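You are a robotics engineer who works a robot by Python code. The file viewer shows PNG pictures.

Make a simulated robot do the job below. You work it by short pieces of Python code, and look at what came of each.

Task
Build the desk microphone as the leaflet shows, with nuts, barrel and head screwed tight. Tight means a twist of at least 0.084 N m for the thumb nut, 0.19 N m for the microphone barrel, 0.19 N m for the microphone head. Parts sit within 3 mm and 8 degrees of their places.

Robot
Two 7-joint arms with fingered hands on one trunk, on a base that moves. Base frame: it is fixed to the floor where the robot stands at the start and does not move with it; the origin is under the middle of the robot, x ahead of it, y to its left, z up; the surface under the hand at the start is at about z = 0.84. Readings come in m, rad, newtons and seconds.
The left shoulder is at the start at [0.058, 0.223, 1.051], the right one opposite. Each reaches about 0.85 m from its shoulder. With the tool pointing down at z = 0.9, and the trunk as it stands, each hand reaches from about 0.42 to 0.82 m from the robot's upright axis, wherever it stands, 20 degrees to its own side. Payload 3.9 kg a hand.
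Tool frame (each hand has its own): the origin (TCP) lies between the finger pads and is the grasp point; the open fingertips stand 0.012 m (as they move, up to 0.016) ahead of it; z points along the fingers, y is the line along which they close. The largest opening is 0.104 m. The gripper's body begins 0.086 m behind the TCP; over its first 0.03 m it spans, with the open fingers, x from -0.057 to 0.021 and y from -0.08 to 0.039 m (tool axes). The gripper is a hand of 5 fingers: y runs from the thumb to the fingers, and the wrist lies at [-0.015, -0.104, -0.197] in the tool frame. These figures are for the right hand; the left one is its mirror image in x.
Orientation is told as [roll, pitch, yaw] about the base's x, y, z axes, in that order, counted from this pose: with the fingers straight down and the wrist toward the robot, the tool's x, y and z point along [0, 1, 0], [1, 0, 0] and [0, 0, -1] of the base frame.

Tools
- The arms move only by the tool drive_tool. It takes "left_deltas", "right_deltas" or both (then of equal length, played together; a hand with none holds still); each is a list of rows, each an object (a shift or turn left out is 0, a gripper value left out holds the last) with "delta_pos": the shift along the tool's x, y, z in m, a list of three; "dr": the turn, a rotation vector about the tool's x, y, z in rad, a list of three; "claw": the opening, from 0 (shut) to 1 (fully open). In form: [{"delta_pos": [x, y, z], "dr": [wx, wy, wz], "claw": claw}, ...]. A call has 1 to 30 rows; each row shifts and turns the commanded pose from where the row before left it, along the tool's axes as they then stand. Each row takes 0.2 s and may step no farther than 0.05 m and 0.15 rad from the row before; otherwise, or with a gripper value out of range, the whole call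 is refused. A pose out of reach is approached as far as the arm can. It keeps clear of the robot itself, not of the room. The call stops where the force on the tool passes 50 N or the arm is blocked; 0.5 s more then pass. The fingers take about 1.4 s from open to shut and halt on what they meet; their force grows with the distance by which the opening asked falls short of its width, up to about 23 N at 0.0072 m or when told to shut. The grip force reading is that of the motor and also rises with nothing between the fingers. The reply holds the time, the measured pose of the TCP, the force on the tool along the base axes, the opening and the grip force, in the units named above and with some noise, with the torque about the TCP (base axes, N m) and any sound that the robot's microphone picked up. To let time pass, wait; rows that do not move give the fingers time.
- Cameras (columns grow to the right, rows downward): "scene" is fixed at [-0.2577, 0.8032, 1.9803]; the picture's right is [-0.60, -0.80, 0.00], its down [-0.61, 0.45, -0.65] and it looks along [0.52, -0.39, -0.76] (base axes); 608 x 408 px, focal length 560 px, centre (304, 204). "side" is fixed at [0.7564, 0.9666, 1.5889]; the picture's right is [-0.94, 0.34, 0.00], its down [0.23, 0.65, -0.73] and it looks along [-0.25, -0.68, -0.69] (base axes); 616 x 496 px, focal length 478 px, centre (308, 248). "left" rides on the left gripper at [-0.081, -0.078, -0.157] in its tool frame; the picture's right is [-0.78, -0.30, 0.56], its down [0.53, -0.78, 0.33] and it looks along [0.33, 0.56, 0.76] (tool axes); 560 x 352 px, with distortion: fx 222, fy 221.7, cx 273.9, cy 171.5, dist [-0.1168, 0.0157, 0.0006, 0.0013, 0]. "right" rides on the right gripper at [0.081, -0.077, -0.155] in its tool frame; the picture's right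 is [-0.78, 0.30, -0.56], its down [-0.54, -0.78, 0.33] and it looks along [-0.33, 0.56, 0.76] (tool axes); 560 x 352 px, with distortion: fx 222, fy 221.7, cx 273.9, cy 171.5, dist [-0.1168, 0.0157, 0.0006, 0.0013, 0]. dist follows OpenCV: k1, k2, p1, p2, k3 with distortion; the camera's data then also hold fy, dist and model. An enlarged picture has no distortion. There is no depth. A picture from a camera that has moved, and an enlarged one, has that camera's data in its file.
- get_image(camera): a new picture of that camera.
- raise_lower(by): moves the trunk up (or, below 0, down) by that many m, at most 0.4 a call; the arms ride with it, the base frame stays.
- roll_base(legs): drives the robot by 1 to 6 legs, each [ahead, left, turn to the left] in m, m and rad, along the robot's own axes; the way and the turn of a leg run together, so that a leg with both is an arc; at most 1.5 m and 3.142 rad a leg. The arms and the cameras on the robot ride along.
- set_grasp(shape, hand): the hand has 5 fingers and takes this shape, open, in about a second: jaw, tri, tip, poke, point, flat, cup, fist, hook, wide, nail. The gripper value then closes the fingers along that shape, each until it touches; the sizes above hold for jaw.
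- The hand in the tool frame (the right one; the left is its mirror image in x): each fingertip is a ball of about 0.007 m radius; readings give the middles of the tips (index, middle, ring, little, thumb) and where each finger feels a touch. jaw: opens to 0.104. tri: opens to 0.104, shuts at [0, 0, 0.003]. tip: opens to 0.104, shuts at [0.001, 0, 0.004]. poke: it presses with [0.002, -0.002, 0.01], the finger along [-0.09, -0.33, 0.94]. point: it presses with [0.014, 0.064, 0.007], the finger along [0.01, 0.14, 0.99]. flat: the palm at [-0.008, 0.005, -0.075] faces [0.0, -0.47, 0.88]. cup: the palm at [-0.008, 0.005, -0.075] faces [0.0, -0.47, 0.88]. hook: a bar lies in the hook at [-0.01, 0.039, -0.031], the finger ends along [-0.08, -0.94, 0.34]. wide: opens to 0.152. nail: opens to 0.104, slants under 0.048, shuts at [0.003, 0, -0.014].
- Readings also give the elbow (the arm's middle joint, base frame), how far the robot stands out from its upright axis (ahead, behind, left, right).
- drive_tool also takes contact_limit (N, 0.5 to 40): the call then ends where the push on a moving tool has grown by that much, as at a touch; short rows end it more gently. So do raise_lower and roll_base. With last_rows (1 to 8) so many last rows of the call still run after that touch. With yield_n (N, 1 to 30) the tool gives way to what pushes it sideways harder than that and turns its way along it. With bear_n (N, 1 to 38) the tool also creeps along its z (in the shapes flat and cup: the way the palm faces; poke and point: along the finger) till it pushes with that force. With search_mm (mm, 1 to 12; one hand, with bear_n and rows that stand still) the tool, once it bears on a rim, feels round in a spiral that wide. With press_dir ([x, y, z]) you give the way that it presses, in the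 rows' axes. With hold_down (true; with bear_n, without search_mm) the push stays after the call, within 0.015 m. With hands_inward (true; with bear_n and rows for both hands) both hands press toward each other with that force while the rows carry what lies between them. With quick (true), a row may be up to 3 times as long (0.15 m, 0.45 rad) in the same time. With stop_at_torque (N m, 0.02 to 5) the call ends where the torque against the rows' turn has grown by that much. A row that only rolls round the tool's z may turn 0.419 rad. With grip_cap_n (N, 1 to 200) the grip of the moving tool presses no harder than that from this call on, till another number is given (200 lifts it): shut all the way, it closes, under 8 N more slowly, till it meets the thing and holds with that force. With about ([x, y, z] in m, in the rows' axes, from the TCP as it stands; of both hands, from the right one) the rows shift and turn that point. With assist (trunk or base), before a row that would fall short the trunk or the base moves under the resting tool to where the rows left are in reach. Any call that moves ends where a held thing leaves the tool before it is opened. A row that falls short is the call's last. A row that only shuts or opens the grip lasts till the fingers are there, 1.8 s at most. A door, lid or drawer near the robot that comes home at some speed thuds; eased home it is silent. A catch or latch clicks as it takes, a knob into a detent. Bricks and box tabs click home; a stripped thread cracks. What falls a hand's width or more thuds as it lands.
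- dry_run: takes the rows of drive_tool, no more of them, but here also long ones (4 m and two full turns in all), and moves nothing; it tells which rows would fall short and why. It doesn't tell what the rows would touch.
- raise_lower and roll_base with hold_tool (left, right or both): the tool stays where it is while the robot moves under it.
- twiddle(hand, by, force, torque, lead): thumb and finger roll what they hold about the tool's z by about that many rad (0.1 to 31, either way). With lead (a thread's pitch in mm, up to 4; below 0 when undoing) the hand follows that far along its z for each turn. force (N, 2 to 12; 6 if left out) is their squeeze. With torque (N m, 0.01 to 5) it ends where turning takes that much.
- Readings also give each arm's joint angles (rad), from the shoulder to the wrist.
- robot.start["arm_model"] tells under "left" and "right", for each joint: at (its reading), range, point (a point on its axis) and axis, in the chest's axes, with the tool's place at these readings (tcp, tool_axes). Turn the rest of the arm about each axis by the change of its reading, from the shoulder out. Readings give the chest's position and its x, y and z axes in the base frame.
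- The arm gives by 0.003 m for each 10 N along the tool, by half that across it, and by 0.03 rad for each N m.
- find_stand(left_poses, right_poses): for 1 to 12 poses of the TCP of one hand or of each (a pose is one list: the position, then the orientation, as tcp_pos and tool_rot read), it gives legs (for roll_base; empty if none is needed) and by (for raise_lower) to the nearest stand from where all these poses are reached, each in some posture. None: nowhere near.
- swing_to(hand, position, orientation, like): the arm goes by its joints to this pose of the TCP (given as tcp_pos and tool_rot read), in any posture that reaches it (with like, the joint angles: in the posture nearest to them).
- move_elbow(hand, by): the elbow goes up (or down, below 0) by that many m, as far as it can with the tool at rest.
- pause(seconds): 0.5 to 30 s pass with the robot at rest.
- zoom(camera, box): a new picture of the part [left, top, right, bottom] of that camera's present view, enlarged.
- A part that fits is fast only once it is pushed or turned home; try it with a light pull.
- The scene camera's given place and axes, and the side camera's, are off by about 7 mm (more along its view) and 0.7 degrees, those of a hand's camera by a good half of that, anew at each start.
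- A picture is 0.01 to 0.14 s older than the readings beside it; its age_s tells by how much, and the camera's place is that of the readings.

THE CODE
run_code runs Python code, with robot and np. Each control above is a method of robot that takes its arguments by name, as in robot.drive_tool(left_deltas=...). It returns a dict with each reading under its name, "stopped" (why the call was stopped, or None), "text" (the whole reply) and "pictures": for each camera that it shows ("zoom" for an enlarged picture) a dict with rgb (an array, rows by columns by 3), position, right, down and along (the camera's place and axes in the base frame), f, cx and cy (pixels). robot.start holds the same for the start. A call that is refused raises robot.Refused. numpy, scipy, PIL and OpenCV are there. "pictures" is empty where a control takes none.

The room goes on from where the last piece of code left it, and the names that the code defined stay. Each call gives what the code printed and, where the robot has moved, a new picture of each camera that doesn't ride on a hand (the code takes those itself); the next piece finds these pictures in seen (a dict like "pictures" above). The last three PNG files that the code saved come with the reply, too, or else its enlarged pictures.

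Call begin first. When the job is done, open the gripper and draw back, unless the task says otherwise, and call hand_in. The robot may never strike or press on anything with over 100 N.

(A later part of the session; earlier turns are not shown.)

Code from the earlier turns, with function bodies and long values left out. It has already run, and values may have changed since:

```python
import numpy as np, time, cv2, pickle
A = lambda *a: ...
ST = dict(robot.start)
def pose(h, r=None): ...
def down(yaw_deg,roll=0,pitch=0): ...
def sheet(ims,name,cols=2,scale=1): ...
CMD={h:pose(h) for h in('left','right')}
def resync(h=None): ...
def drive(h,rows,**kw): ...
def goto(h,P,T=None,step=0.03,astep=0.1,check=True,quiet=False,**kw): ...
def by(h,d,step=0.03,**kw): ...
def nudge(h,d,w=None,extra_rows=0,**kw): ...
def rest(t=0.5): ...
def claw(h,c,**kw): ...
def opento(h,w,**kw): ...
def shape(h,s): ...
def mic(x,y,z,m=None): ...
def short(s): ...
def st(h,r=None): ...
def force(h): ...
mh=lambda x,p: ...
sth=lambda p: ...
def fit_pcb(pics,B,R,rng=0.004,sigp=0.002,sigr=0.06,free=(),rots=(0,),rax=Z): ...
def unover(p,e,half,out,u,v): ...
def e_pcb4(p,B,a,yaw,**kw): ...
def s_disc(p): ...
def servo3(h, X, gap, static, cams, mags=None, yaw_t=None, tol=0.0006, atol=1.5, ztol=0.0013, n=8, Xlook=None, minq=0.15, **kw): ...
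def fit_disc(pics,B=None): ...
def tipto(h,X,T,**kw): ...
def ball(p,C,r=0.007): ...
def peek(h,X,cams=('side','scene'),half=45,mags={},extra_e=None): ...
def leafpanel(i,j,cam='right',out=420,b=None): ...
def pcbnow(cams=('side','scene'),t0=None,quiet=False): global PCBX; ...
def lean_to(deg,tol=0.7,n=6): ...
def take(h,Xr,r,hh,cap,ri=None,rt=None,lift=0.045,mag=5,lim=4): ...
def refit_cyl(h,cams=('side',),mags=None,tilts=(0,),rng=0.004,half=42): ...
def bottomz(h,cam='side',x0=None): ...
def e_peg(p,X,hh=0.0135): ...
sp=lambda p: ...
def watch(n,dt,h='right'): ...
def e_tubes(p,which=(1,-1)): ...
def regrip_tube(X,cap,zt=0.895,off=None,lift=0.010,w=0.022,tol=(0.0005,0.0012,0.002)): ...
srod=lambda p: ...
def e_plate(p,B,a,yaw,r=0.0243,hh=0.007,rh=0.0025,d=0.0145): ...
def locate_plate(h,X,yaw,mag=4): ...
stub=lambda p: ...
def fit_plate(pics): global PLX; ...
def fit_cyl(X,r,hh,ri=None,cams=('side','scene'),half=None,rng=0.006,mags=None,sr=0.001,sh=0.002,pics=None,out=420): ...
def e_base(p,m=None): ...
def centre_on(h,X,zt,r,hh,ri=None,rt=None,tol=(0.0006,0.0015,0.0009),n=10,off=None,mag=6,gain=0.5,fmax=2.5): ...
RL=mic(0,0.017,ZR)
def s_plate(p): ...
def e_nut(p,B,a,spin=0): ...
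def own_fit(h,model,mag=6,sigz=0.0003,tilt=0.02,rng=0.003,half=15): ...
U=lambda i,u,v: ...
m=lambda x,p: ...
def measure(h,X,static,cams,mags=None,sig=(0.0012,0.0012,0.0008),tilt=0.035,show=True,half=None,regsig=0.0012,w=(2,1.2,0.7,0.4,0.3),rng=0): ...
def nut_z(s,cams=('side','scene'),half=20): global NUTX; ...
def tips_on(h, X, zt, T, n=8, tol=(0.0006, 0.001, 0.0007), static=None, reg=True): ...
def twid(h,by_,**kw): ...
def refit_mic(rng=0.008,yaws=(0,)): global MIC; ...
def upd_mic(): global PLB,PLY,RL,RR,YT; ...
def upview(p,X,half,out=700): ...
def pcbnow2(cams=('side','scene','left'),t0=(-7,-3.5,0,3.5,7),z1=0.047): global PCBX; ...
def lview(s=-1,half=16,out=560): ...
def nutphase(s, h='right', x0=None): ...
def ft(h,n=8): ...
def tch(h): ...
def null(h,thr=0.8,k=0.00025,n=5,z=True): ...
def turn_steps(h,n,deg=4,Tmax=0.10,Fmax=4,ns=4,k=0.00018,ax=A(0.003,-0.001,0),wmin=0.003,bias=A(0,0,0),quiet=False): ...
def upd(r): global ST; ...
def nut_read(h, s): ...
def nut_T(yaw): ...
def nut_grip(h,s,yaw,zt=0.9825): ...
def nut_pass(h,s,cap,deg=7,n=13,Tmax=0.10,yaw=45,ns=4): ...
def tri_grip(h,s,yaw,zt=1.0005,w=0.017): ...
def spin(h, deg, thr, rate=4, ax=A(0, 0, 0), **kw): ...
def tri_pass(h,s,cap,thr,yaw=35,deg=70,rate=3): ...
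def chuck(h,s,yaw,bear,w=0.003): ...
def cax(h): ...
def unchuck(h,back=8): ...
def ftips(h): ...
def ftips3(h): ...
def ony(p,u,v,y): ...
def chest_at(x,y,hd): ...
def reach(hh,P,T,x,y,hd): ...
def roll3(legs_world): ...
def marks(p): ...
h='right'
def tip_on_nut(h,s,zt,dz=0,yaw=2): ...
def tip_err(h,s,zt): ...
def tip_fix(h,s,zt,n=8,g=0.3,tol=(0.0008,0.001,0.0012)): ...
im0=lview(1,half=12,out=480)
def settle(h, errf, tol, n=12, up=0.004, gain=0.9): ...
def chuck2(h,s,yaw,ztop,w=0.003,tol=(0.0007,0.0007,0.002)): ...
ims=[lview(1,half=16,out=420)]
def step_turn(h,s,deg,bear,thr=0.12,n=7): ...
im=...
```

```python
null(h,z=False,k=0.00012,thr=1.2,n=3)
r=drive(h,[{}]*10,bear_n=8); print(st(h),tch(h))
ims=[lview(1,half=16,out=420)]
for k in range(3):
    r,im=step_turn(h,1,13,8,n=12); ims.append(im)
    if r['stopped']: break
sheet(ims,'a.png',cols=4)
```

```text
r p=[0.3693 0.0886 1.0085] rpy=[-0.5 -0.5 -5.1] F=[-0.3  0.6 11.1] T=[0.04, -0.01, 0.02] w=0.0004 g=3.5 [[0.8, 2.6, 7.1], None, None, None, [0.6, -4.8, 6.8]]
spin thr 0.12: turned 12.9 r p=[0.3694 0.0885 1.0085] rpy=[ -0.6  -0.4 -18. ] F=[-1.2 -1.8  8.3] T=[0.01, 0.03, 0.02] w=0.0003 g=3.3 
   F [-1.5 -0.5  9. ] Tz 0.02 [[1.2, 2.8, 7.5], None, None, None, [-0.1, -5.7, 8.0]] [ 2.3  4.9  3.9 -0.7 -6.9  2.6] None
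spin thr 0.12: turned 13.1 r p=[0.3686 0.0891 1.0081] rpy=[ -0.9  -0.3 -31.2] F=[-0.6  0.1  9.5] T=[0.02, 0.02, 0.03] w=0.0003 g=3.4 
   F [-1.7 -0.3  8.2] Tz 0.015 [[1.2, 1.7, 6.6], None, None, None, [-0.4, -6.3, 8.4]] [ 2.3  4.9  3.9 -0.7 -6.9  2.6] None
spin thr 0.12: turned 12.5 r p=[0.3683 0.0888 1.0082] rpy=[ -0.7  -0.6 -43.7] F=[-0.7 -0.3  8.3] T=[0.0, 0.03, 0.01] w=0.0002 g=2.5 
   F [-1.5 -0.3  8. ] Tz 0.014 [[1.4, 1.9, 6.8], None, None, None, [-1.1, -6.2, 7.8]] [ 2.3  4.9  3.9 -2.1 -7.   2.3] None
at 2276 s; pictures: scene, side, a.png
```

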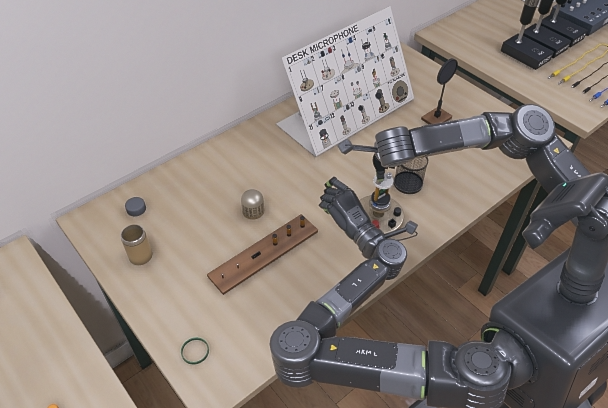

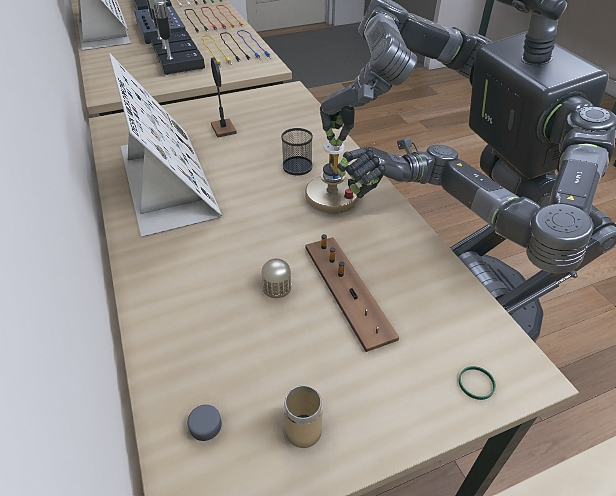

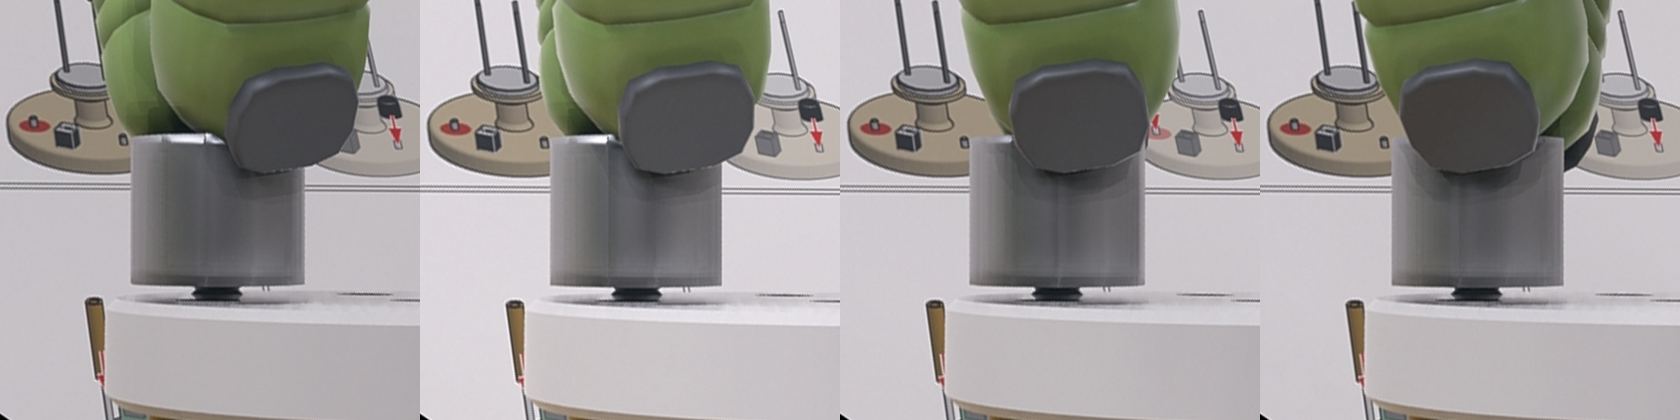

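```python
unchuck(h,back=0)
def tip_on_nut(h,s,zt,yaw=2,w=0.021):
    T=down(yaw); X=mic(0,0.017*s,0); off=A(0.0004,-0.0003,0.0037); resync(h); opento(h,w)
    if pose(h)[0][2]>1.008: goto(h,A(X[0],X[1],1.012)-T@off,T,step=0.008,astep=0.12,quiet=True)
    goto(h,A(X[0],X[1],zt+0.001-0.0037)-T@off,T,step=0.002,quiet=True,contact_limit=2)
    def errf():
        if np.linalg.norm(force(h))>3: print(st(h),tch(h)); raise RuntimeError('force')
        return tip_err(h,s,zt)[0]
    return settle(h,errf,(0.0007,0.001,0.0008))
ok=tip_on_nut(h,1,1.0013); print(st(h))
ims=[]
if ok:
    for k in range(2):
        r=twid(h,6.0,force=6); ims.append(lview(1,half=14,out=480))
        if r['stopped']: break
sheet(ims or [lview(1)],'a.png',3)
```

```text
r p=[0.3677 0.0876 1.0125] rpy=[ -0.8  -0.5 -44.2] F=[-0.3 -0.3  0.2] T=[0.02, 0.02, -0.03] w=0.0001 g=3.0 STOP=stopped in row 2 (right hand): the held thing left the tool 
r p=[0.3672 0.0884 1.0147] rpy=[ -0.8  -0.5 -44.2] F=[-0.1  0.3  0.2] T=[-0.01, 0.01, -0.02] w=0.0183 g=0.1 [None, None, None, None, None]
 settled [[2.3, -1.0, -0.2], [2.7, 2.5, 1.5], [-3.5, -1.3, -2.0], [0.2, -0.9, -1.1], [-2.3, -0.8, 0.5], [0.1, 0.2, -0.2]]
r p=[0.3686 0.0899 1.0011] rpy=[-0.2 -0.1  1.8] F=[ 0.1 -0.   0.1] T=[-0.01, -0.01, 0.03] w=0.0236 g=0.1
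dt 21.2 r p=[0.3686 0.0899 1.0011] rpy=[-0.2 -0.1  1.8] F=[0.5 0.2 0.1] T=[0.01, 0.0, 0.01] w=0.0204 g=0.1
   fingers rolled: 6.004 | strokes: 9
dt 7.5 r p=[0.3686 0.0898 1.0012] rpy=[-0.2 -0.1  1.8] F=[ 0.1 -0.3  0.3] T=[0.0, 0.0, 0.04] w=0.0166 g=0.1 STOP=it turns too hard, or the strokes slip, at about 0.03 N m
   fingers rolled: 1.658 | strokes: 2
at 2325 s; pictures: scene, side, a.png
```

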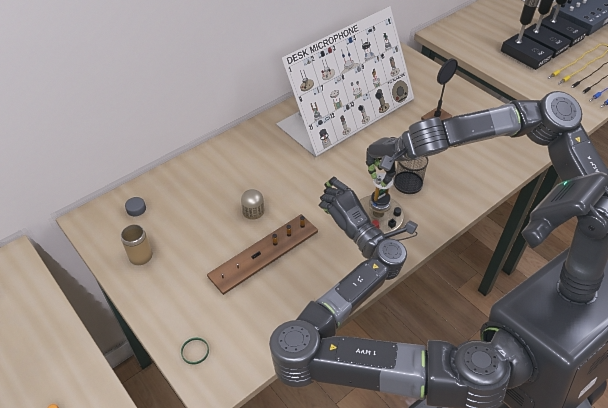

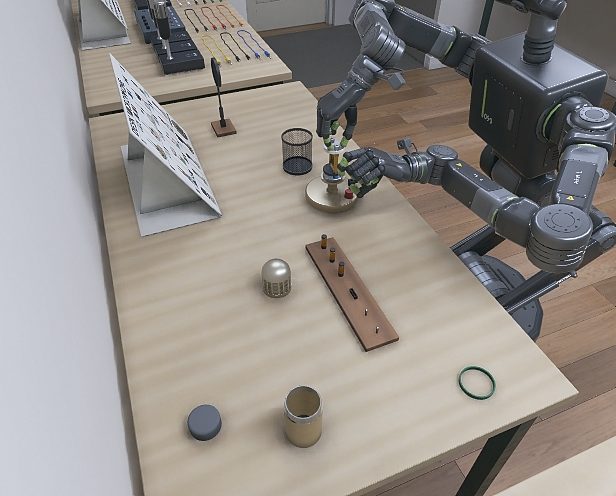

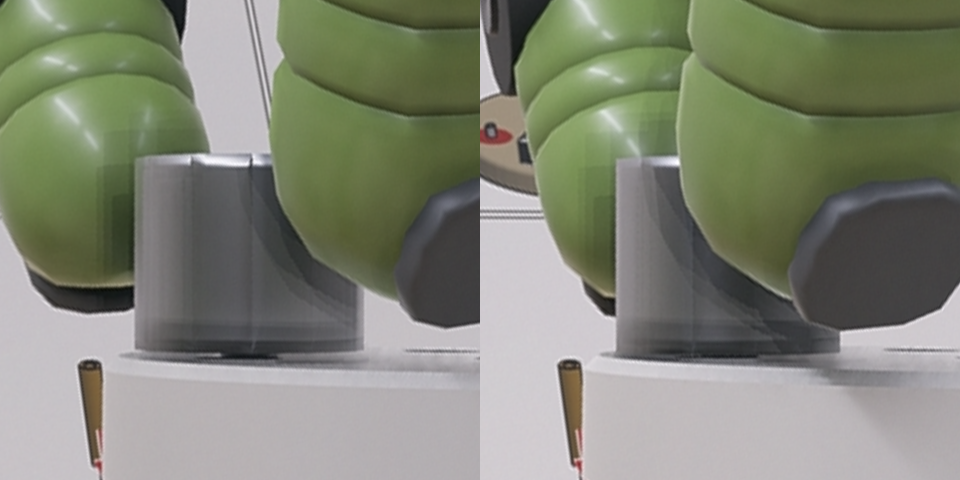

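```python
def load_chuck(h,top=28,cap=3):
    if cap: claw(h,0,grip_cap_n=cap); rest()
    for b in (10,18,28,top) if top>28 else (10,18,top):
        r=drive(h,[{}]*7,bear_n=b)
        if pose(h)[0][2]<1.0025: print(st(h)); raise RuntimeError('slid')
    null(h,z=False,k=0.00012,thr=1.2,n=3); print(' loaded',st(h),tch(h),ftips(h))
resync(h); by(h,A(0,0,0.016),0.004,quiet=True,contact_limit=3)
im=chuck2(h,1,42,1.000,w=0.002)
load_chuck(h,28,3)
ims=[lview(1,half=16,out=380)]
for k in range(4):
    r,im=step_turn(h,1,20,28); ims.append(im)
    if r['stopped']: break
    null(h,z=False,k=0.00012,thr=2.5,n=2)
sheet(ims,'a.png',cols=5)
```

```text
settled [[-0.5, 0.8, 0.4], [-0.9, 0.1, -0.1], [2.3, -0.2, -0.2], [-0.6, -0.5, -0.2]]
 phase 29.3 [0.3689 0.0897 1.0003] [ 2.1  1.4  4.  -1.9 -5.8  1.6]
r p=[0.3698 0.0905 1.0081] rpy=[-0.1 -0.1 42.1] F=[-0.4 -0.1  3.8] T=[-0.04, -0.01, -0.01] w=0.0005 g=19.9 [None, None, None, None, None] [ 3.3  2.1  4.5 -2.1 -5.5  2.8]
 loaded r p=[0.3682 0.0916 1.0074] rpy=[ 0.  -1.1 42.2] F=[-1.  -1.6 28.6] T=[-0.1, 0.0, -0.01] w=0.0005 g=3.0 [[0.8, 1.8, 6.0], None, None, None, [-2.9, -3.8, 8.2]] [ 1.9  4.2  4.  -2.7 -5.1  1.5]
spin thr 0.12: turned 19.6 r p=[0.3694 0.0917 1.0085] rpy=[-0.3 -1.  22.6] F=[-1.6 -1.2 26.8] T=[-0.12, 0.06, 0.04] w=0.0005 g=2.6 
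   F [-1.8 -0.4 26.7] Tz 0.009 [[0.6, 2.0, 6.6], None, None, None, [-2.7, -3.5, 8.3]] [ 1.9  4.2  4.  -3.9 -4.6  1.7] None
spin thr 0.12: turned 20.1 r p=[0.3701 0.0908 1.0076] rpy=[-0.2 -0.9  2.3] F=[-3.  -2.1 28.1] T=[-0.07, 0.14, 0.02] w=0.0005 g=3.0 
   F [-2.9 -1.5 28.3] Tz 0.015 [[1.2, 2.1, 7.4], None, None, None, [-4.5, -4.8, 8.2]] [ 2.   2.7  4.1 -4.9 -5.1  2.2] None
spin thr 0.12: turned 19.8 r p=[0.3693 0.0898 1.0085] rpy=[  0.1  -0.6 -17.5] F=[-1.7 -0.1 27.8] T=[-0.05, 0.1, 0.03] w=0.0005 g=3.5 
   F [-2.   0.  27.6] Tz 0.009 [[0.7, 1.6, 6.4], None, None, None, [-4.0, -5.3, 8.0]] [ 2.   2.7  4.1 -4.9 -5.1  2.2] None
spin thr 0.12: turned 20.3 r p=[0.369  0.09   1.0072] rpy=[ -0.2  -0.9 -37.9] F=[-1.3  1.2 27.9] T=[0.01, 0.09, 0.03] w=0.0005 g=3.1 
   F [-1.3  1.7 28.5] Tz 0.029 [[0.7, 1.7, 6.6], None, None, None, [-4.1, -5.0, 8.3]] [ 2.   2.7  4.1 -4.9 -5.1  2.2] None
at 2364 s; pictures: scene, side
```

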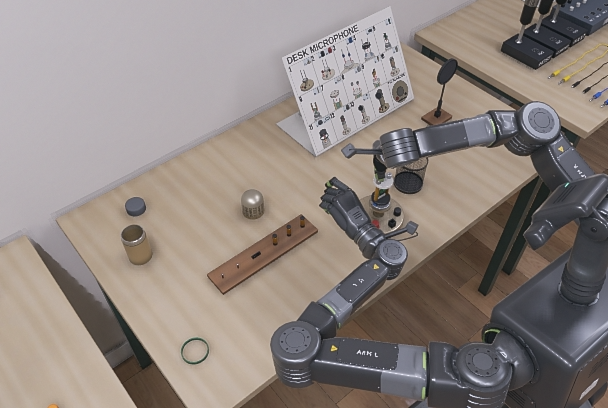

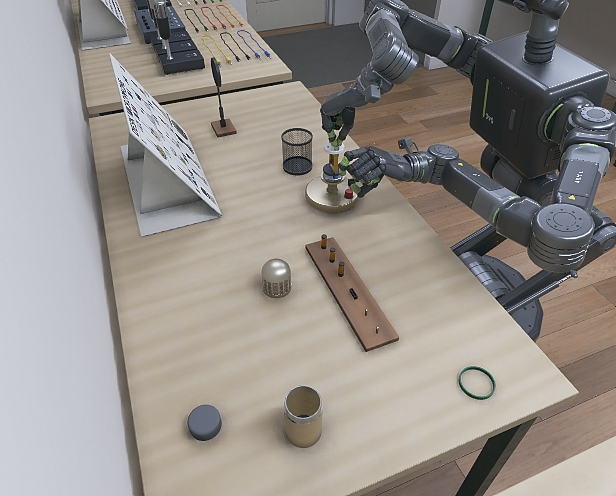

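```python
print([i.size for i in ims]); sheet(ims,'a.png',cols=3)
```

```text
[433200, 529200, 529200, 529200, 529200]
at 2364 s; pictures: a.png
```

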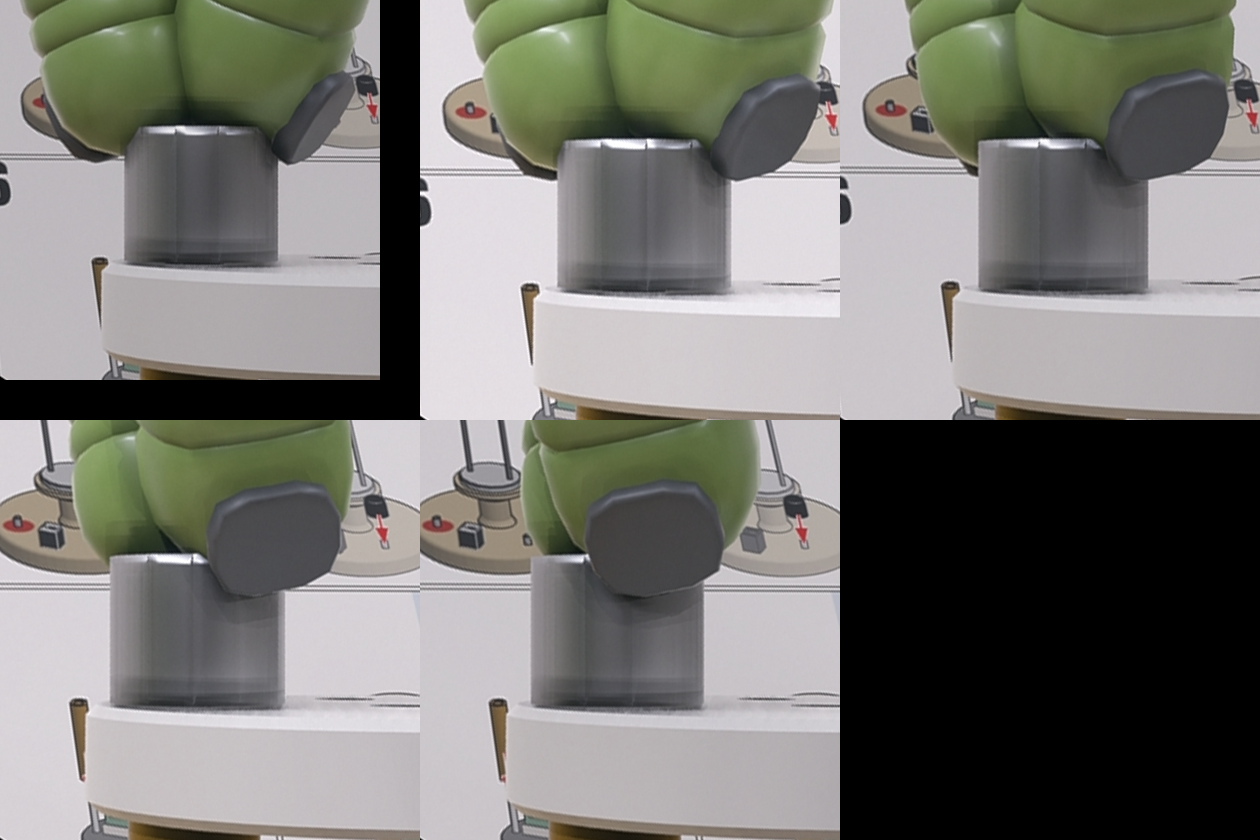

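```python
def stroke(h,s,load=28,cap=3,w=0.003,steps=(20,20,20,20),thr=0.12,yaw=42,back=6):
    im=chuck2(h,s,yaw,1.000,w=w); load_chuck(h,load,cap)
    ims=[lview(s,half=16,out=420)]
    for d in steps:
        r,im=step_turn(h,s,d,load,thr); ims.append(im)
        if r['stopped'] or abs(ftips(h)[3]-ftips(h)[0])>8.5: break
        null(h,z=False,k=0.00012,thr=2.5,n=2)
    sheet(ims,'a.png',cols=3); return r
unchuck(h,back=0)
r=stroke(h,1)
```

```text
r p=[0.3702 0.0894 1.0147] rpy=[ -0.6  -0.6 -38. ] F=[0.1 0.1 0.2] T=[-0.03, 0.02, 0.03] w=0.0187 g=0.1 [None, None, None, None, None]
 settled [[1.4, -1.2, 1.1], [-1.0, 4.0, -0.1], [2.4, -0.6, 0.2], [-0.4, -2.3, -1.5], [0.6, -0.1, -0.4]]
 phase 22.1 [0.3676 0.0899 1.0003] [ 0.4  8.9  3.9  0.  -9.7  3.4]
r p=[0.369  0.0918 1.0085] rpy=[-0.1 -0.2 41.8] F=[-0.5 -0.4  3.3] T=[-0.01, 0.04, -0.03] w=0.0043 g=0.2 [[1.6, 4.6, 9.6], None, None, None, [0.4, -8.3, 8.8]] [ 0.4  8.9  3.9  0.  -9.7  3.4]
 loaded r p=[0.3675 0.0917 1.0061] rpy=[-0.1 -0.9 41.8] F=[-0.9 -1.9 27.7] T=[-0.1, 0.11, -0.03] w=0.0 g=3.2 [[1.6, 3.1, 6.7], None, None, None, [-2.5, -5.1, 8.1]] [ 2.5  5.5  3.4 -2.3 -5.5  3.2]
spin thr 0.12: turned 19.5 r p=[0.368  0.0921 1.0059] rpy=[-0.1 -0.5 22.3] F=[-0.7  0.2 28.6] T=[-0.03, 0.04, 0.01] w=0.0 g=3.3 
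   F [-0.7  0.5 27.7] Tz 0.013 [[1.3, 3.3, 6.7], None, None, None, [-1.8, -4.2, 7.9]] [ 2.3  5.2  3.3 -3.6 -5.5  1.7] None
spin thr 0.12: turned 20.1 r p=[0.3687 0.0925 1.0077] rpy=[ 0.1 -0.9  2.2] F=[ 0.7 -0.1 29.2] T=[-0.03, 0.01, -0.01] w=0.0 g=2.8 
   F [ 1.1  0.1 28.2] Tz 0.026 [[1.5, 3.7, 6.8], None, None, None, [-1.7, -2.7, 8.1]] [ 2.3  5.2  3.3 -3.  -4.1  2.2] None
spin thr 0.12: turned 20.0 r p=[0.3684 0.0928 1.0063] rpy=[ -0.3  -0.9 -18. ] F=[ 1.4  0.4 28.3] T=[-0.04, -0.01, 0.0] w=0.0 g=3.1 
   F [ 1.1  1.1 28.3] Tz 0.02 [[1.4, 3.6, 6.1], None, None, None, [-2.6, -2.8, 6.9]] [ 2.3  5.2  3.3 -3.  -4.1  2.2] None
spin thr 0.12: turned 19.9 r p=[0.3682 0.0927 1.0074] rpy=[ -0.2  -1.2 -38. ] F=[ 1.8  0.  27.6] T=[-0.03, -0.02, 0.04] w=0.0 g=2.9 
   F [ 1.6  0.  27.5] Tz 0.023 [[1.0, 2.7, 6.5], None, None, None, [-1.6, -3.3, 6.5]] [ 2.3  5.2  3.3 -3.  -4.1  2.2] None
at 2421 s; pictures: scene, side, a.png
```

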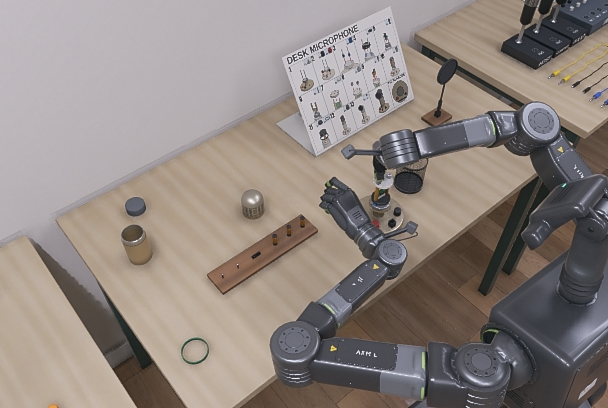

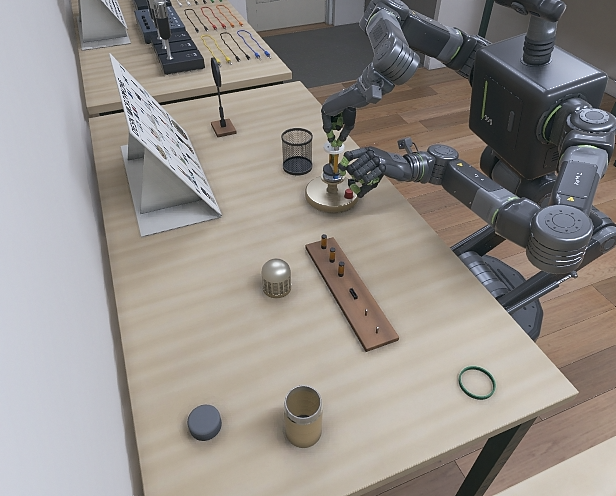

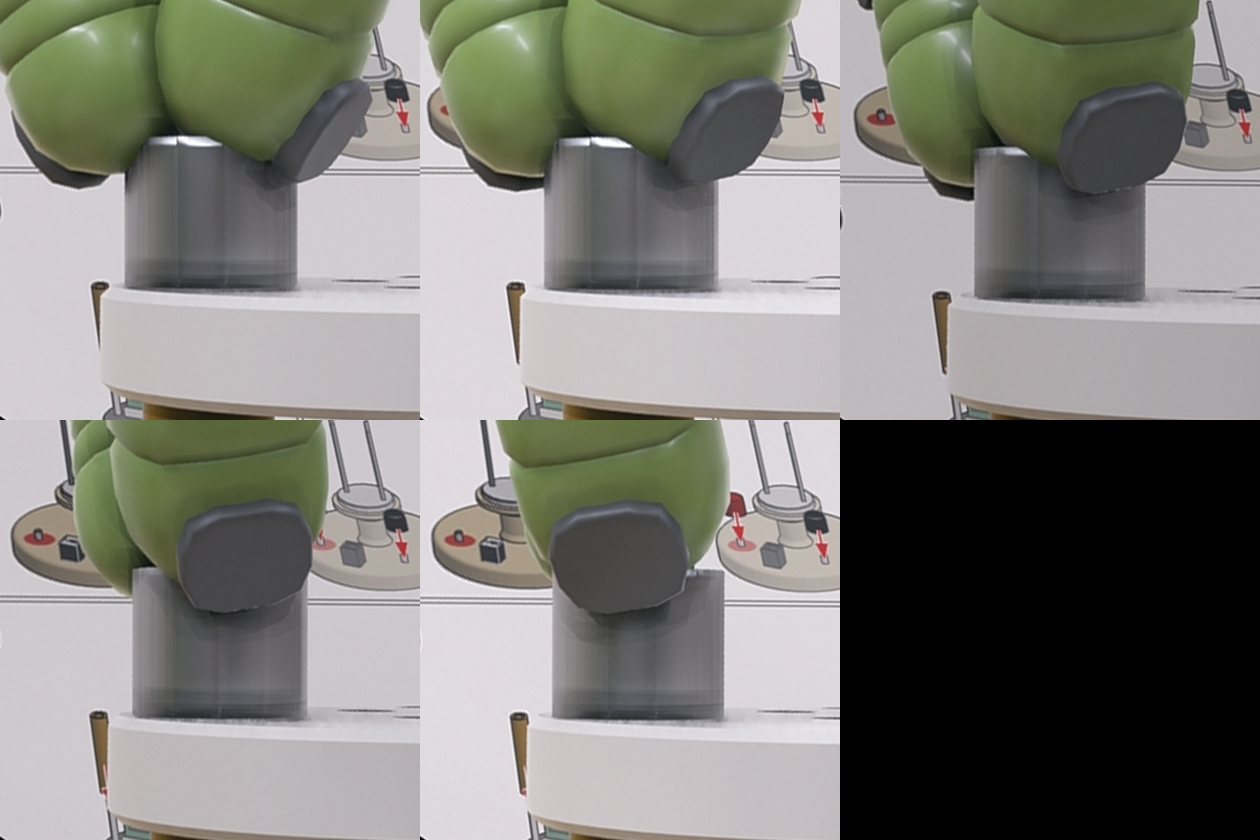

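```python
TZ=[]
def step_turn(h,s,deg,bear,thr=0.12,n=8,rate=3):
    r=spin(h,deg,thr,rate=rate,ax=cax(h),bear_n=bear)
    F,Tq,sd=ft(h,n); c=pose(h)[1]@cax(h); tz=(Tq-np.cross(c,F))[2]; TZ.append(tz); print('   F',F.round(1),'Tz',tz.round(3),tch(h),ftips(h),short(r['stopped']))
    return r,lview(s,half=16,out=420)
for j in range(2):
    unchuck(h,back=0)
    r=stroke(h,1,steps=(27,27,27))
    if max(TZ[-3:])>0.045: break
```

```text
r p=[0.3682 0.0911 1.0141] rpy=[ -1.   -0.6 -37.9] F=[-0.4  0.1 -0.3] T=[0.0, -0.04, 0.0] w=0.0155 g=0.0 [None, None, None, None, None]
 settled [[0.0, 0.1, -0.7]]
 phase 2.6 [0.3692 0.0902 1.0003] [  1.4   9.5   4.5  -0.3 -10.7   3.4]
r p=[0.3695 0.0893 1.0079] rpy=[ 0.3  0.1 41.9] F=[-0.1 -0.5  3.4] T=[0.0, 0.03, -0.02] w=0.0022 g=0.0 [[0.9, 4.6, 9.7], None, None, None, [0.1, -7.8, 9.0]] [ 1.   8.1  4.1  0.  -8.8  3.1]
 loaded r p=[0.3684 0.0914 1.0072] rpy=[ 0.  -0.9 41.8] F=[-0.2 -1.  26.3] T=[-0.06, 0.06, 0.0] w=0.0006 g=3.0 [[0.9, 4.1, 6.1], None, None, None, [-0.2, -6.5, 7.6]] [ 2.   6.3  3.9 -1.  -5.9  1.6]
spin thr 0.12: turned 26.5 r p=[0.3694 0.0895 1.0073] rpy=[ 0.1 -0.7 15.3] F=[-2.6 -0.4 27.9] T=[-0.05, 0.09, 0.01] w=0.0007 g=3.1 
   F [-2.3 -0.8 27.8] Tz 0.005 [[1.3, 3.9, 7.0], None, None, None, [-0.8, -6.1, 8.6]] [ 1.7  4.4  3.9 -1.  -5.9  1.6] None
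spin thr 0.12: turned 27.0 r p=[0.3687 0.0881 1.0074] rpy=[  0.2  -0.8 -11.9] F=[-2.6 -0.9 29.3] T=[0.0, 0.05, 0.03] w=0.0007 g=3.2 
   F [-1.8  0.1 29. ] Tz 0.002 [[1.0, 3.1, 7.3], None, None, None, [-1.1, -6.2, 7.6]] [ 1.7  4.4  3.9 -2.9 -5.5  1.5] None
spin thr 0.12: turned 27.1 r p=[0.3678 0.0878 1.0061] rpy=[ -0.1  -0.9 -39. ] F=[-0.8  2.1 27.3] T=[0.05, 0.09, 0.03] w=0.0006 g=3.4 
   F [-0.7  2.9 27.3] Tz 0.013 [[2.0, 4.1, 7.1], None, None, None, [-1.9, -7.3, 8.2]] [ 2.4  4.1  3.1 -2.9 -5.5  1.5] None
r p=[0.3667 0.0877 1.0131] rpy=[ -0.9  -0.6 -39. ] F=[-0.1  0.2  0.3] T=[0.01, -0.01, 0.03] w=0.0156 g=0.1 [None, None, None, None, None]
 settled [[1.6, -0.2, 0.9], [0.3, 1.5, -1.6], [0.1, 1.0, 0.9], [0.4, -1.9, 0.2], [0.3, -2.5, 2.0], [-1.6, -1.8, 0.6], [-0.0, 0.7, 1.1]]
 phase 13.3 [0.3679 0.0897 1.0003] [ 1.7  7.2  4.2  0.1 -9.4  3.2]
r p=[0.3686 0.0894 1.007 ] rpy=[-0.3 -0.2 41.8] F=[-0.2 -0.3  3.4] T=[0.03, -0.04, -0.03] w=0.0045 g=4.6 [[2.0, 3.4, 8.5], None, None, None, [0.9, -5.3, 6.7]] [ 2.6  5.5  2.6 -0.1 -6.8  2.8]
 loaded r p=[0.3686 0.0899 1.0069] rpy=[-0.3 -1.1 41.7] F=[ 0.7 -0.9 27.4] T=[0.01, 0.03, -0.01] w=0.002 g=2.7 [[2.2, 3.7, 7.5], None, None, None, [0.4, -6.1, 7.9]] [ 2.   3.9  3.2 -0.1 -6.8  2.8]
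spin thr 0.12: turned 26.5 r p=[0.3682 0.0898 1.0067] rpy=[-0.1 -1.6 15.2] F=[ 0.5 -1.4 27.9] T=[0.02, 0.02, 0.01] w=0.0019 g=3.6 
   F [ 0.6  0.2 27.5] Tz -0.009 [[0.7, 2.6, 8.3], None, None, None, [-2.0, -6.4, 6.7]] [ 2.   3.9  3.2 -1.3 -7.3  2.3] None
spin thr 0.12: turned 27.0 r p=[0.3683 0.0891 1.0067] rpy=[ -0.3  -1.1 -11.7] F=[-0.9  1.3 28. ] T=[0.02, 0.03, -0.03] w=0.0019 g=3.0 
   F [-0.2  1.4 27.1] Tz 0.028 [[1.4, 3.3, 8.0], None, None, None, [-0.1, -6.1, 7.0]] [ 2.   3.9  3.2 -1.5 -7.5  1. ] None
spin thr 0.12: turned 27.1 r p=[0.3678 0.0883 1.0066] rpy=[ -0.4  -1.7 -39.1] F=[ 1.6  4.8 30. ] T=[0.06, 0.03, 0.06] w=0.0024 g=3.1 
   F [ 1.8  4.7 29.5] Tz 0.043 [[0.9, 3.7, 6.3], None, None, None, [-0.8, -6.3, 7.8]] [ 2.   3.9  3.2 -1.5 -7.5  1. ] None
at 2519 s; pictures: scene, side, a.png
```

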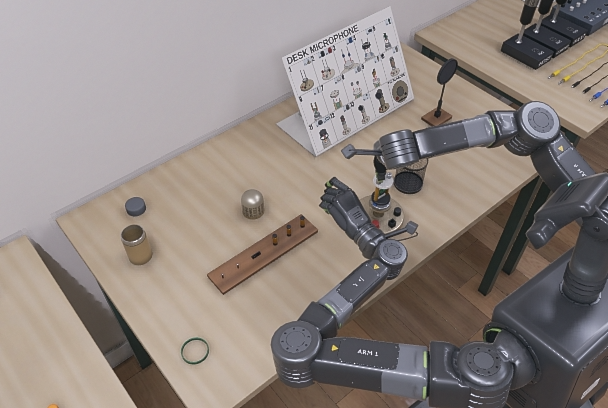

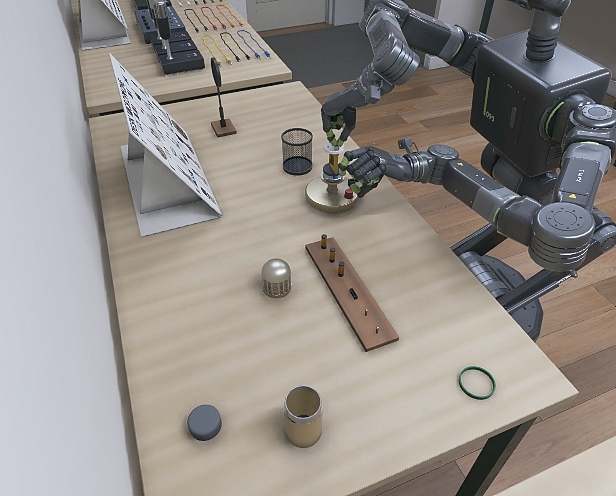

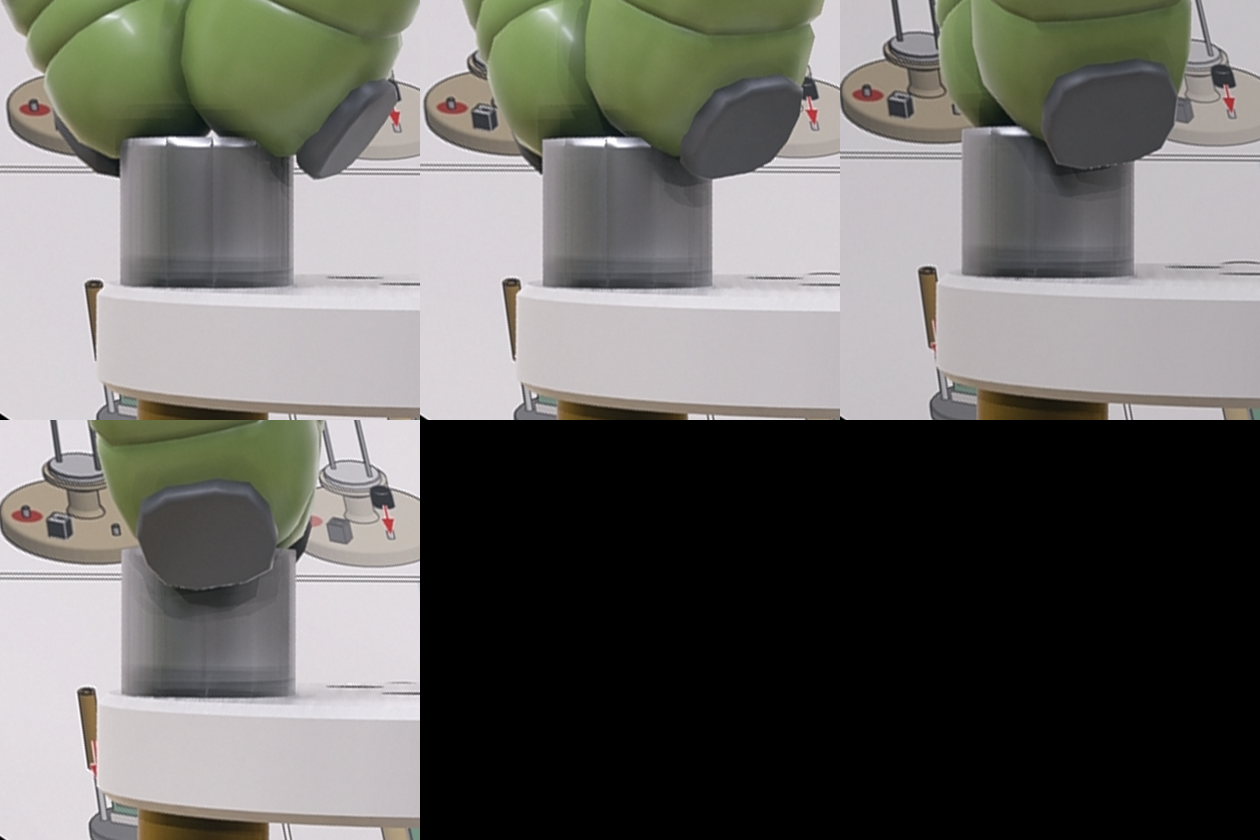

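```python
unchuck(h,back=4)
r=stroke(h,1,load=34,steps=(22,20,20,20))
```

```text
spin thr None: turned -4.0 r p=[0.3679 0.0885 1.0066] rpy=[ -0.2  -1.4 -35.2] F=[-0.3 -0.7 27.6] T=[-0.02, 0.03, 0.03] w=0.0023 g=3.1 
r p=[0.3669 0.0891 1.0131] rpy=[ -1.3  -1.  -35.1] F=[-0.1  0.  -0. ] T=[-0.02, 0.0, -0.01] w=0.0164 g=0.0 [None, None, None, None, None]
 settled [[2.2, -1.4, -0.4], [0.5, 1.0, 1.1], [1.4, -1.0, -1.2], [-1.0, 1.1, 1.1], [1.6, -0.1, 0.4], [-1.5, 0.3, 0.4], [-0.6, 1.4, -1.2], [-0.1, -0.3, -1.4]]
 phase 13.8 [0.3672 0.0909 1.0003] [ 0.8  8.7  4.4  0.2 -9.5  3.3]
r p=[0.3683 0.0916 1.0085] rpy=[ 0.1  0.1 41.9] F=[-0.3 -0.2  3.4] T=[-0.03, 0.06, 0.0] w=0.0047 g=5.3 [None, None, None, None, None] [ 1.7  5.3  2.3 -0.9 -5.7  2.4]
 loaded r p=[0.3657 0.0906 1.0084] rpy=[-0.1 -1.2 42.1] F=[-2.4 -1.8 33. ] T=[-0.08, 0.05, 0.0] w=0.0002 g=2.9 [[1.0, 4.7, 7.7], None, None, None, [-0.5, -2.2, 9.0]] [ 1.3  7.   4.2 -0.7 -3.   3.3]
spin thr 0.12: turned 21.8 r p=[0.3649 0.0922 1.0076] rpy=[-0.3 -1.2 20.2] F=[-2.3 -0.4 33.3] T=[-0.09, 0.0, 0.0] w=0.0002 g=3.1 
   F [-2.4 -0.5 33.4] Tz 0.011 [[-0.2, 4.3, 6.6], None, None, None, [-3.8, -2.7, 7.7]] [ 0.9  6.   4.1 -3.1 -2.6  2.8] None
spin thr 0.12: turned 20.1 r p=[0.367  0.0927 1.0072] rpy=[-0.3 -1.2  0.2] F=[-0.9  1.6 35.7] T=[-0.03, -0.03, -0.02] w=0.0002 g=3.2 
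   F [-1.3  1.3 34.2] Tz 0.031 [[1.1, 5.1, 6.7], None, None, None, [-3.5, -2.0, 8.1]] [ 2.7  5.7  4.  -3.7 -3.2  2.5] None
spin thr 0.12: turned 20.1 r p=[0.369  0.092  1.0067] rpy=[ -0.2  -1.1 -20. ] F=[-1.3  1.6 33.7] T=[-0.02, 0.0, 0.02] w=0.0002 g=3.2 
   F [-1.1  2.4 34.1] Tz 0.034 [[1.0, 4.3, 6.9], None, None, None, [-4.3, -3.1, 8.1]] [ 1.6  4.4  4.3 -3.7 -3.2  2.4] None
spin thr 0.12: turned 19.9 r p=[0.3693 0.0921 1.0073] rpy=[ -0.6  -1.4 -39.8] F=[ 1.5  2.9 34.7] T=[-0.03, 0.08, 0.08] w=0.0002 g=3.0 
   F [ 0.8  3.2 34.4] Tz 0.056 [[1.5, 4.9, 9.1], None, None, None, [-5.0, -3.7, 8.9]] [ 1.6  4.4  4.3 -4.9 -2.8  2.1] None
at 2584 s; pictures: scene, side, a.png
```

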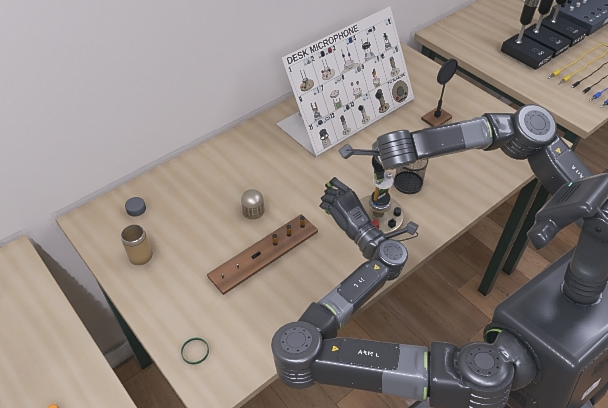

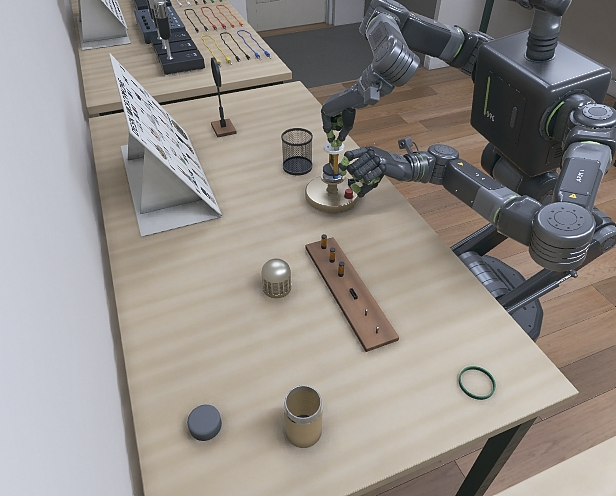

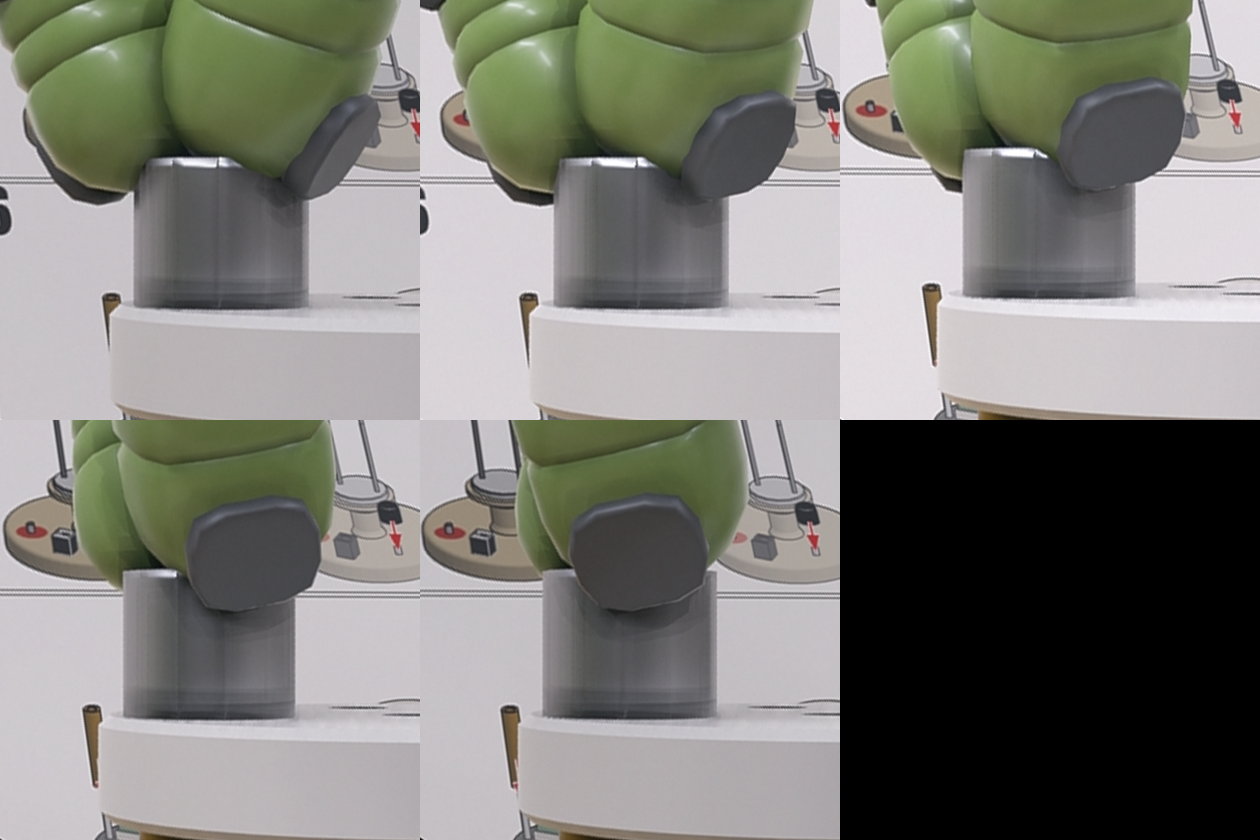

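```python
unchuck(h,back=10)
goto(h,np.r_[CMD[h][0][:2],1.022],None,step=0.004,quiet=True)
shape(h,'tri'); opento(h,0.011); 
def tips_mean(h,n=6):
    L=[]
    for k in range(n): upd(robot.drive_tool(**{h+'_deltas':[{}]})); L.append(ST[h+'_fingertips'])
    return np.mean(L,0)
tp=tips_mean(h); print(tp[[0,1,4]]*1000)
def im_chuck(h,s,yaw,off,ztop=1.0,tol=(0.0006,0.0008,0.002)):
    X=mic(0,0.017*s,0); T=down(yaw); resync(h); zc=ztop+0.0125
    P=CMD[h][0]; goto(h,A(P[0],P[1],max(P[2],zc+0.006)),None,step=0.004,quiet=True)
    goto(h,A(X[0],X[1],zc)-T@off,T,step=0.006,astep=0.12,quiet=True); keep={}
    def errf():
        Xn,ph,q,im=nut_read(h,s); keep.update(im=im,ph=ph,q=q,X=Xn)
        if q<0.3: sheet([im],'a.png'); raise RuntimeError('nut not found')
        P,Tm=pose(h); return A(Xn[0],Xn[1],zc)-(P+Tm@off)
    if not settle(h,errf,tol): raise RuntimeError('not centred')
    r=drive(h,[{}]*12,bear_n=4); print(' phase',keep['ph'],st(h),tch(h),ftips3(h)); return keep['im']
OFFIM=tp[:2].mean(0)
im=im_chuck(h,1,42,OFFIM)
sheet([im,lview(1,half=20,out=520)]+peek(h,RL,('side','right'),half=28,mags={'right':5}),'a.png',2)
```

```text
spin thr None: turned -9.7 r p=[0.368  0.0925 1.008 ] rpy=[ -0.5  -1.4 -30.4] F=[-0.8 -0.7 34. ] T=[-0.1, -0.02, -0.01] w=0.0002 g=2.6 
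r p=[0.3676 0.0918 1.0117] rpy=[ -1.4  -0.4 -29.9] F=[1.2 0.5 0.3] T=[-0.01, -0.01, 0.0] w=0.0002 g=2.4 STOP=stopped in row 5 (right hand): the held thing left the tool 
r p=[0.3683 0.0918 1.0163] rpy=[ -1.4  -0.4 -29.9] F=[ 0.1  0.  -0.1] T=[0.02, -0.03, 0.0] w=0.0182 g=0.1 [None, None, None, None, None]
[[  8.7833  12.65     3.8167]
 [ -9.4     11.8      3.8   ]
 [  0.     -13.       3.4   ]]
Traceback (most recent call last):
  File "code271", line 20, in <module>
    im=im_chuck(h,1,42,OFFIM)
  File "code271", line 17, in im_chuck
    if not settle(h,errf,tol): raise RuntimeError('not centred')
           ~~~~~~^^^^^^^^^^^^
  File "code262", line 5, in settle
    rest(); e=errf(); et=pose(h)[1].T@e; log.append((et*1000).round(1).tolist())
              ~~~~^^
  File "code271", line 15, in errf
    if q<0.3: sheet([im],'a.png'); raise RuntimeError('nut not found')
                                   ^^^^^^^^^^^^^^^^^^^^^^^^^^^^^^^^^^^
RuntimeError: nut not found
at 2610 s; pictures: scene, side, a.png
```

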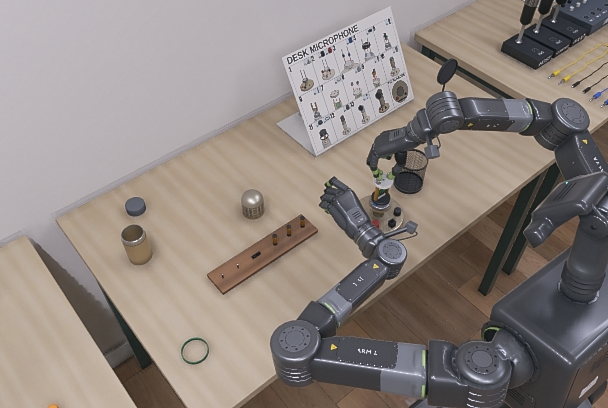

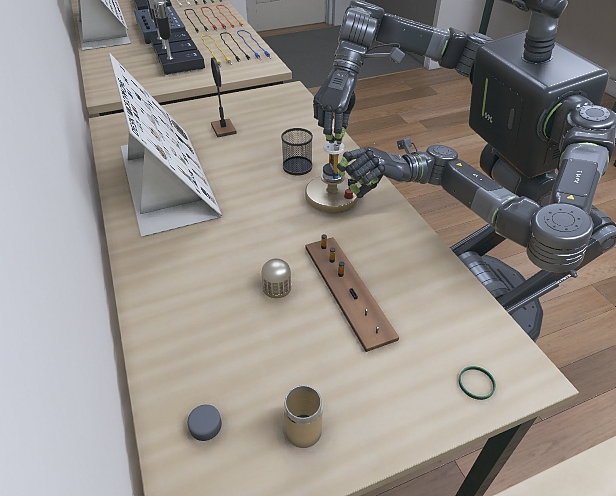

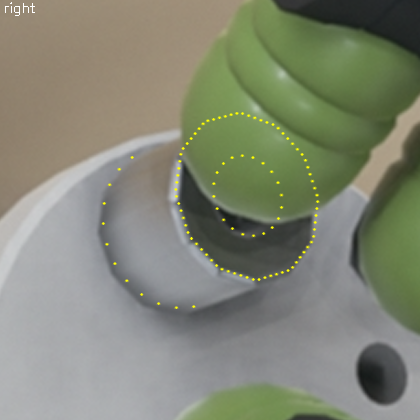

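```python
def im_chuck(h,s,yaw,off,ztop=1.0,tol=(0.0006,0.001,0.002)):
    X=mic(0,0.017*s,0); T=down(yaw); resync(h); zc=ztop+0.0125
    P=CMD[h][0]; goto(h,A(P[0],P[1],max(P[2],zc+0.006)),None,step=0.004,quiet=True)
    goto(h,A(X[0],X[1],zc)-T@off,T,step=0.006,astep=0.12,quiet=True); keep={}
    def errf():
        Xn,ph,q,im=nut_read(h,s); keep.update(im=im,ph=ph,q=q,X=Xn)
        if q<0.15: sheet([im],'a.png'); raise RuntimeError('nut not found')
        P,Tm=pose(h); return A(Xn[0],Xn[1],zc)-(P+Tm@off)
    if not settle(h,errf,tol): raise RuntimeError('not centred')
    r=drive(h,[{}]*12,bear_n=4); print(' phase',keep['ph'],st(h),tch(h),ftips3(h)); return keep['im']
im=im_chuck(h,1,42,OFFIM)
sheet([im,lview(1,half=20,out=520)]+peek(h,RL,('side','right'),half=28,mags={'right':5}),'a.png',2)
```

```text
settled [[1.5, 2.2, 0.1], [0.2, 0.7, 1.0]]
 phase 14.4 r p=[0.3591 0.0844 1.0093] rpy=[-0.3 -0.1 42.1] F=[-0.   0.9  2.6] T=[-0.02, -0.07, 0.04] w=0.0119 g=0.0 [None, [-6.8, 8.4, 11.8], None, None, None] [  8.7  12.8   3.8  -9.4  11.8   3.8   0.  -13.    3.4]
at 2616 s; pictures: scene, side, a.png
```

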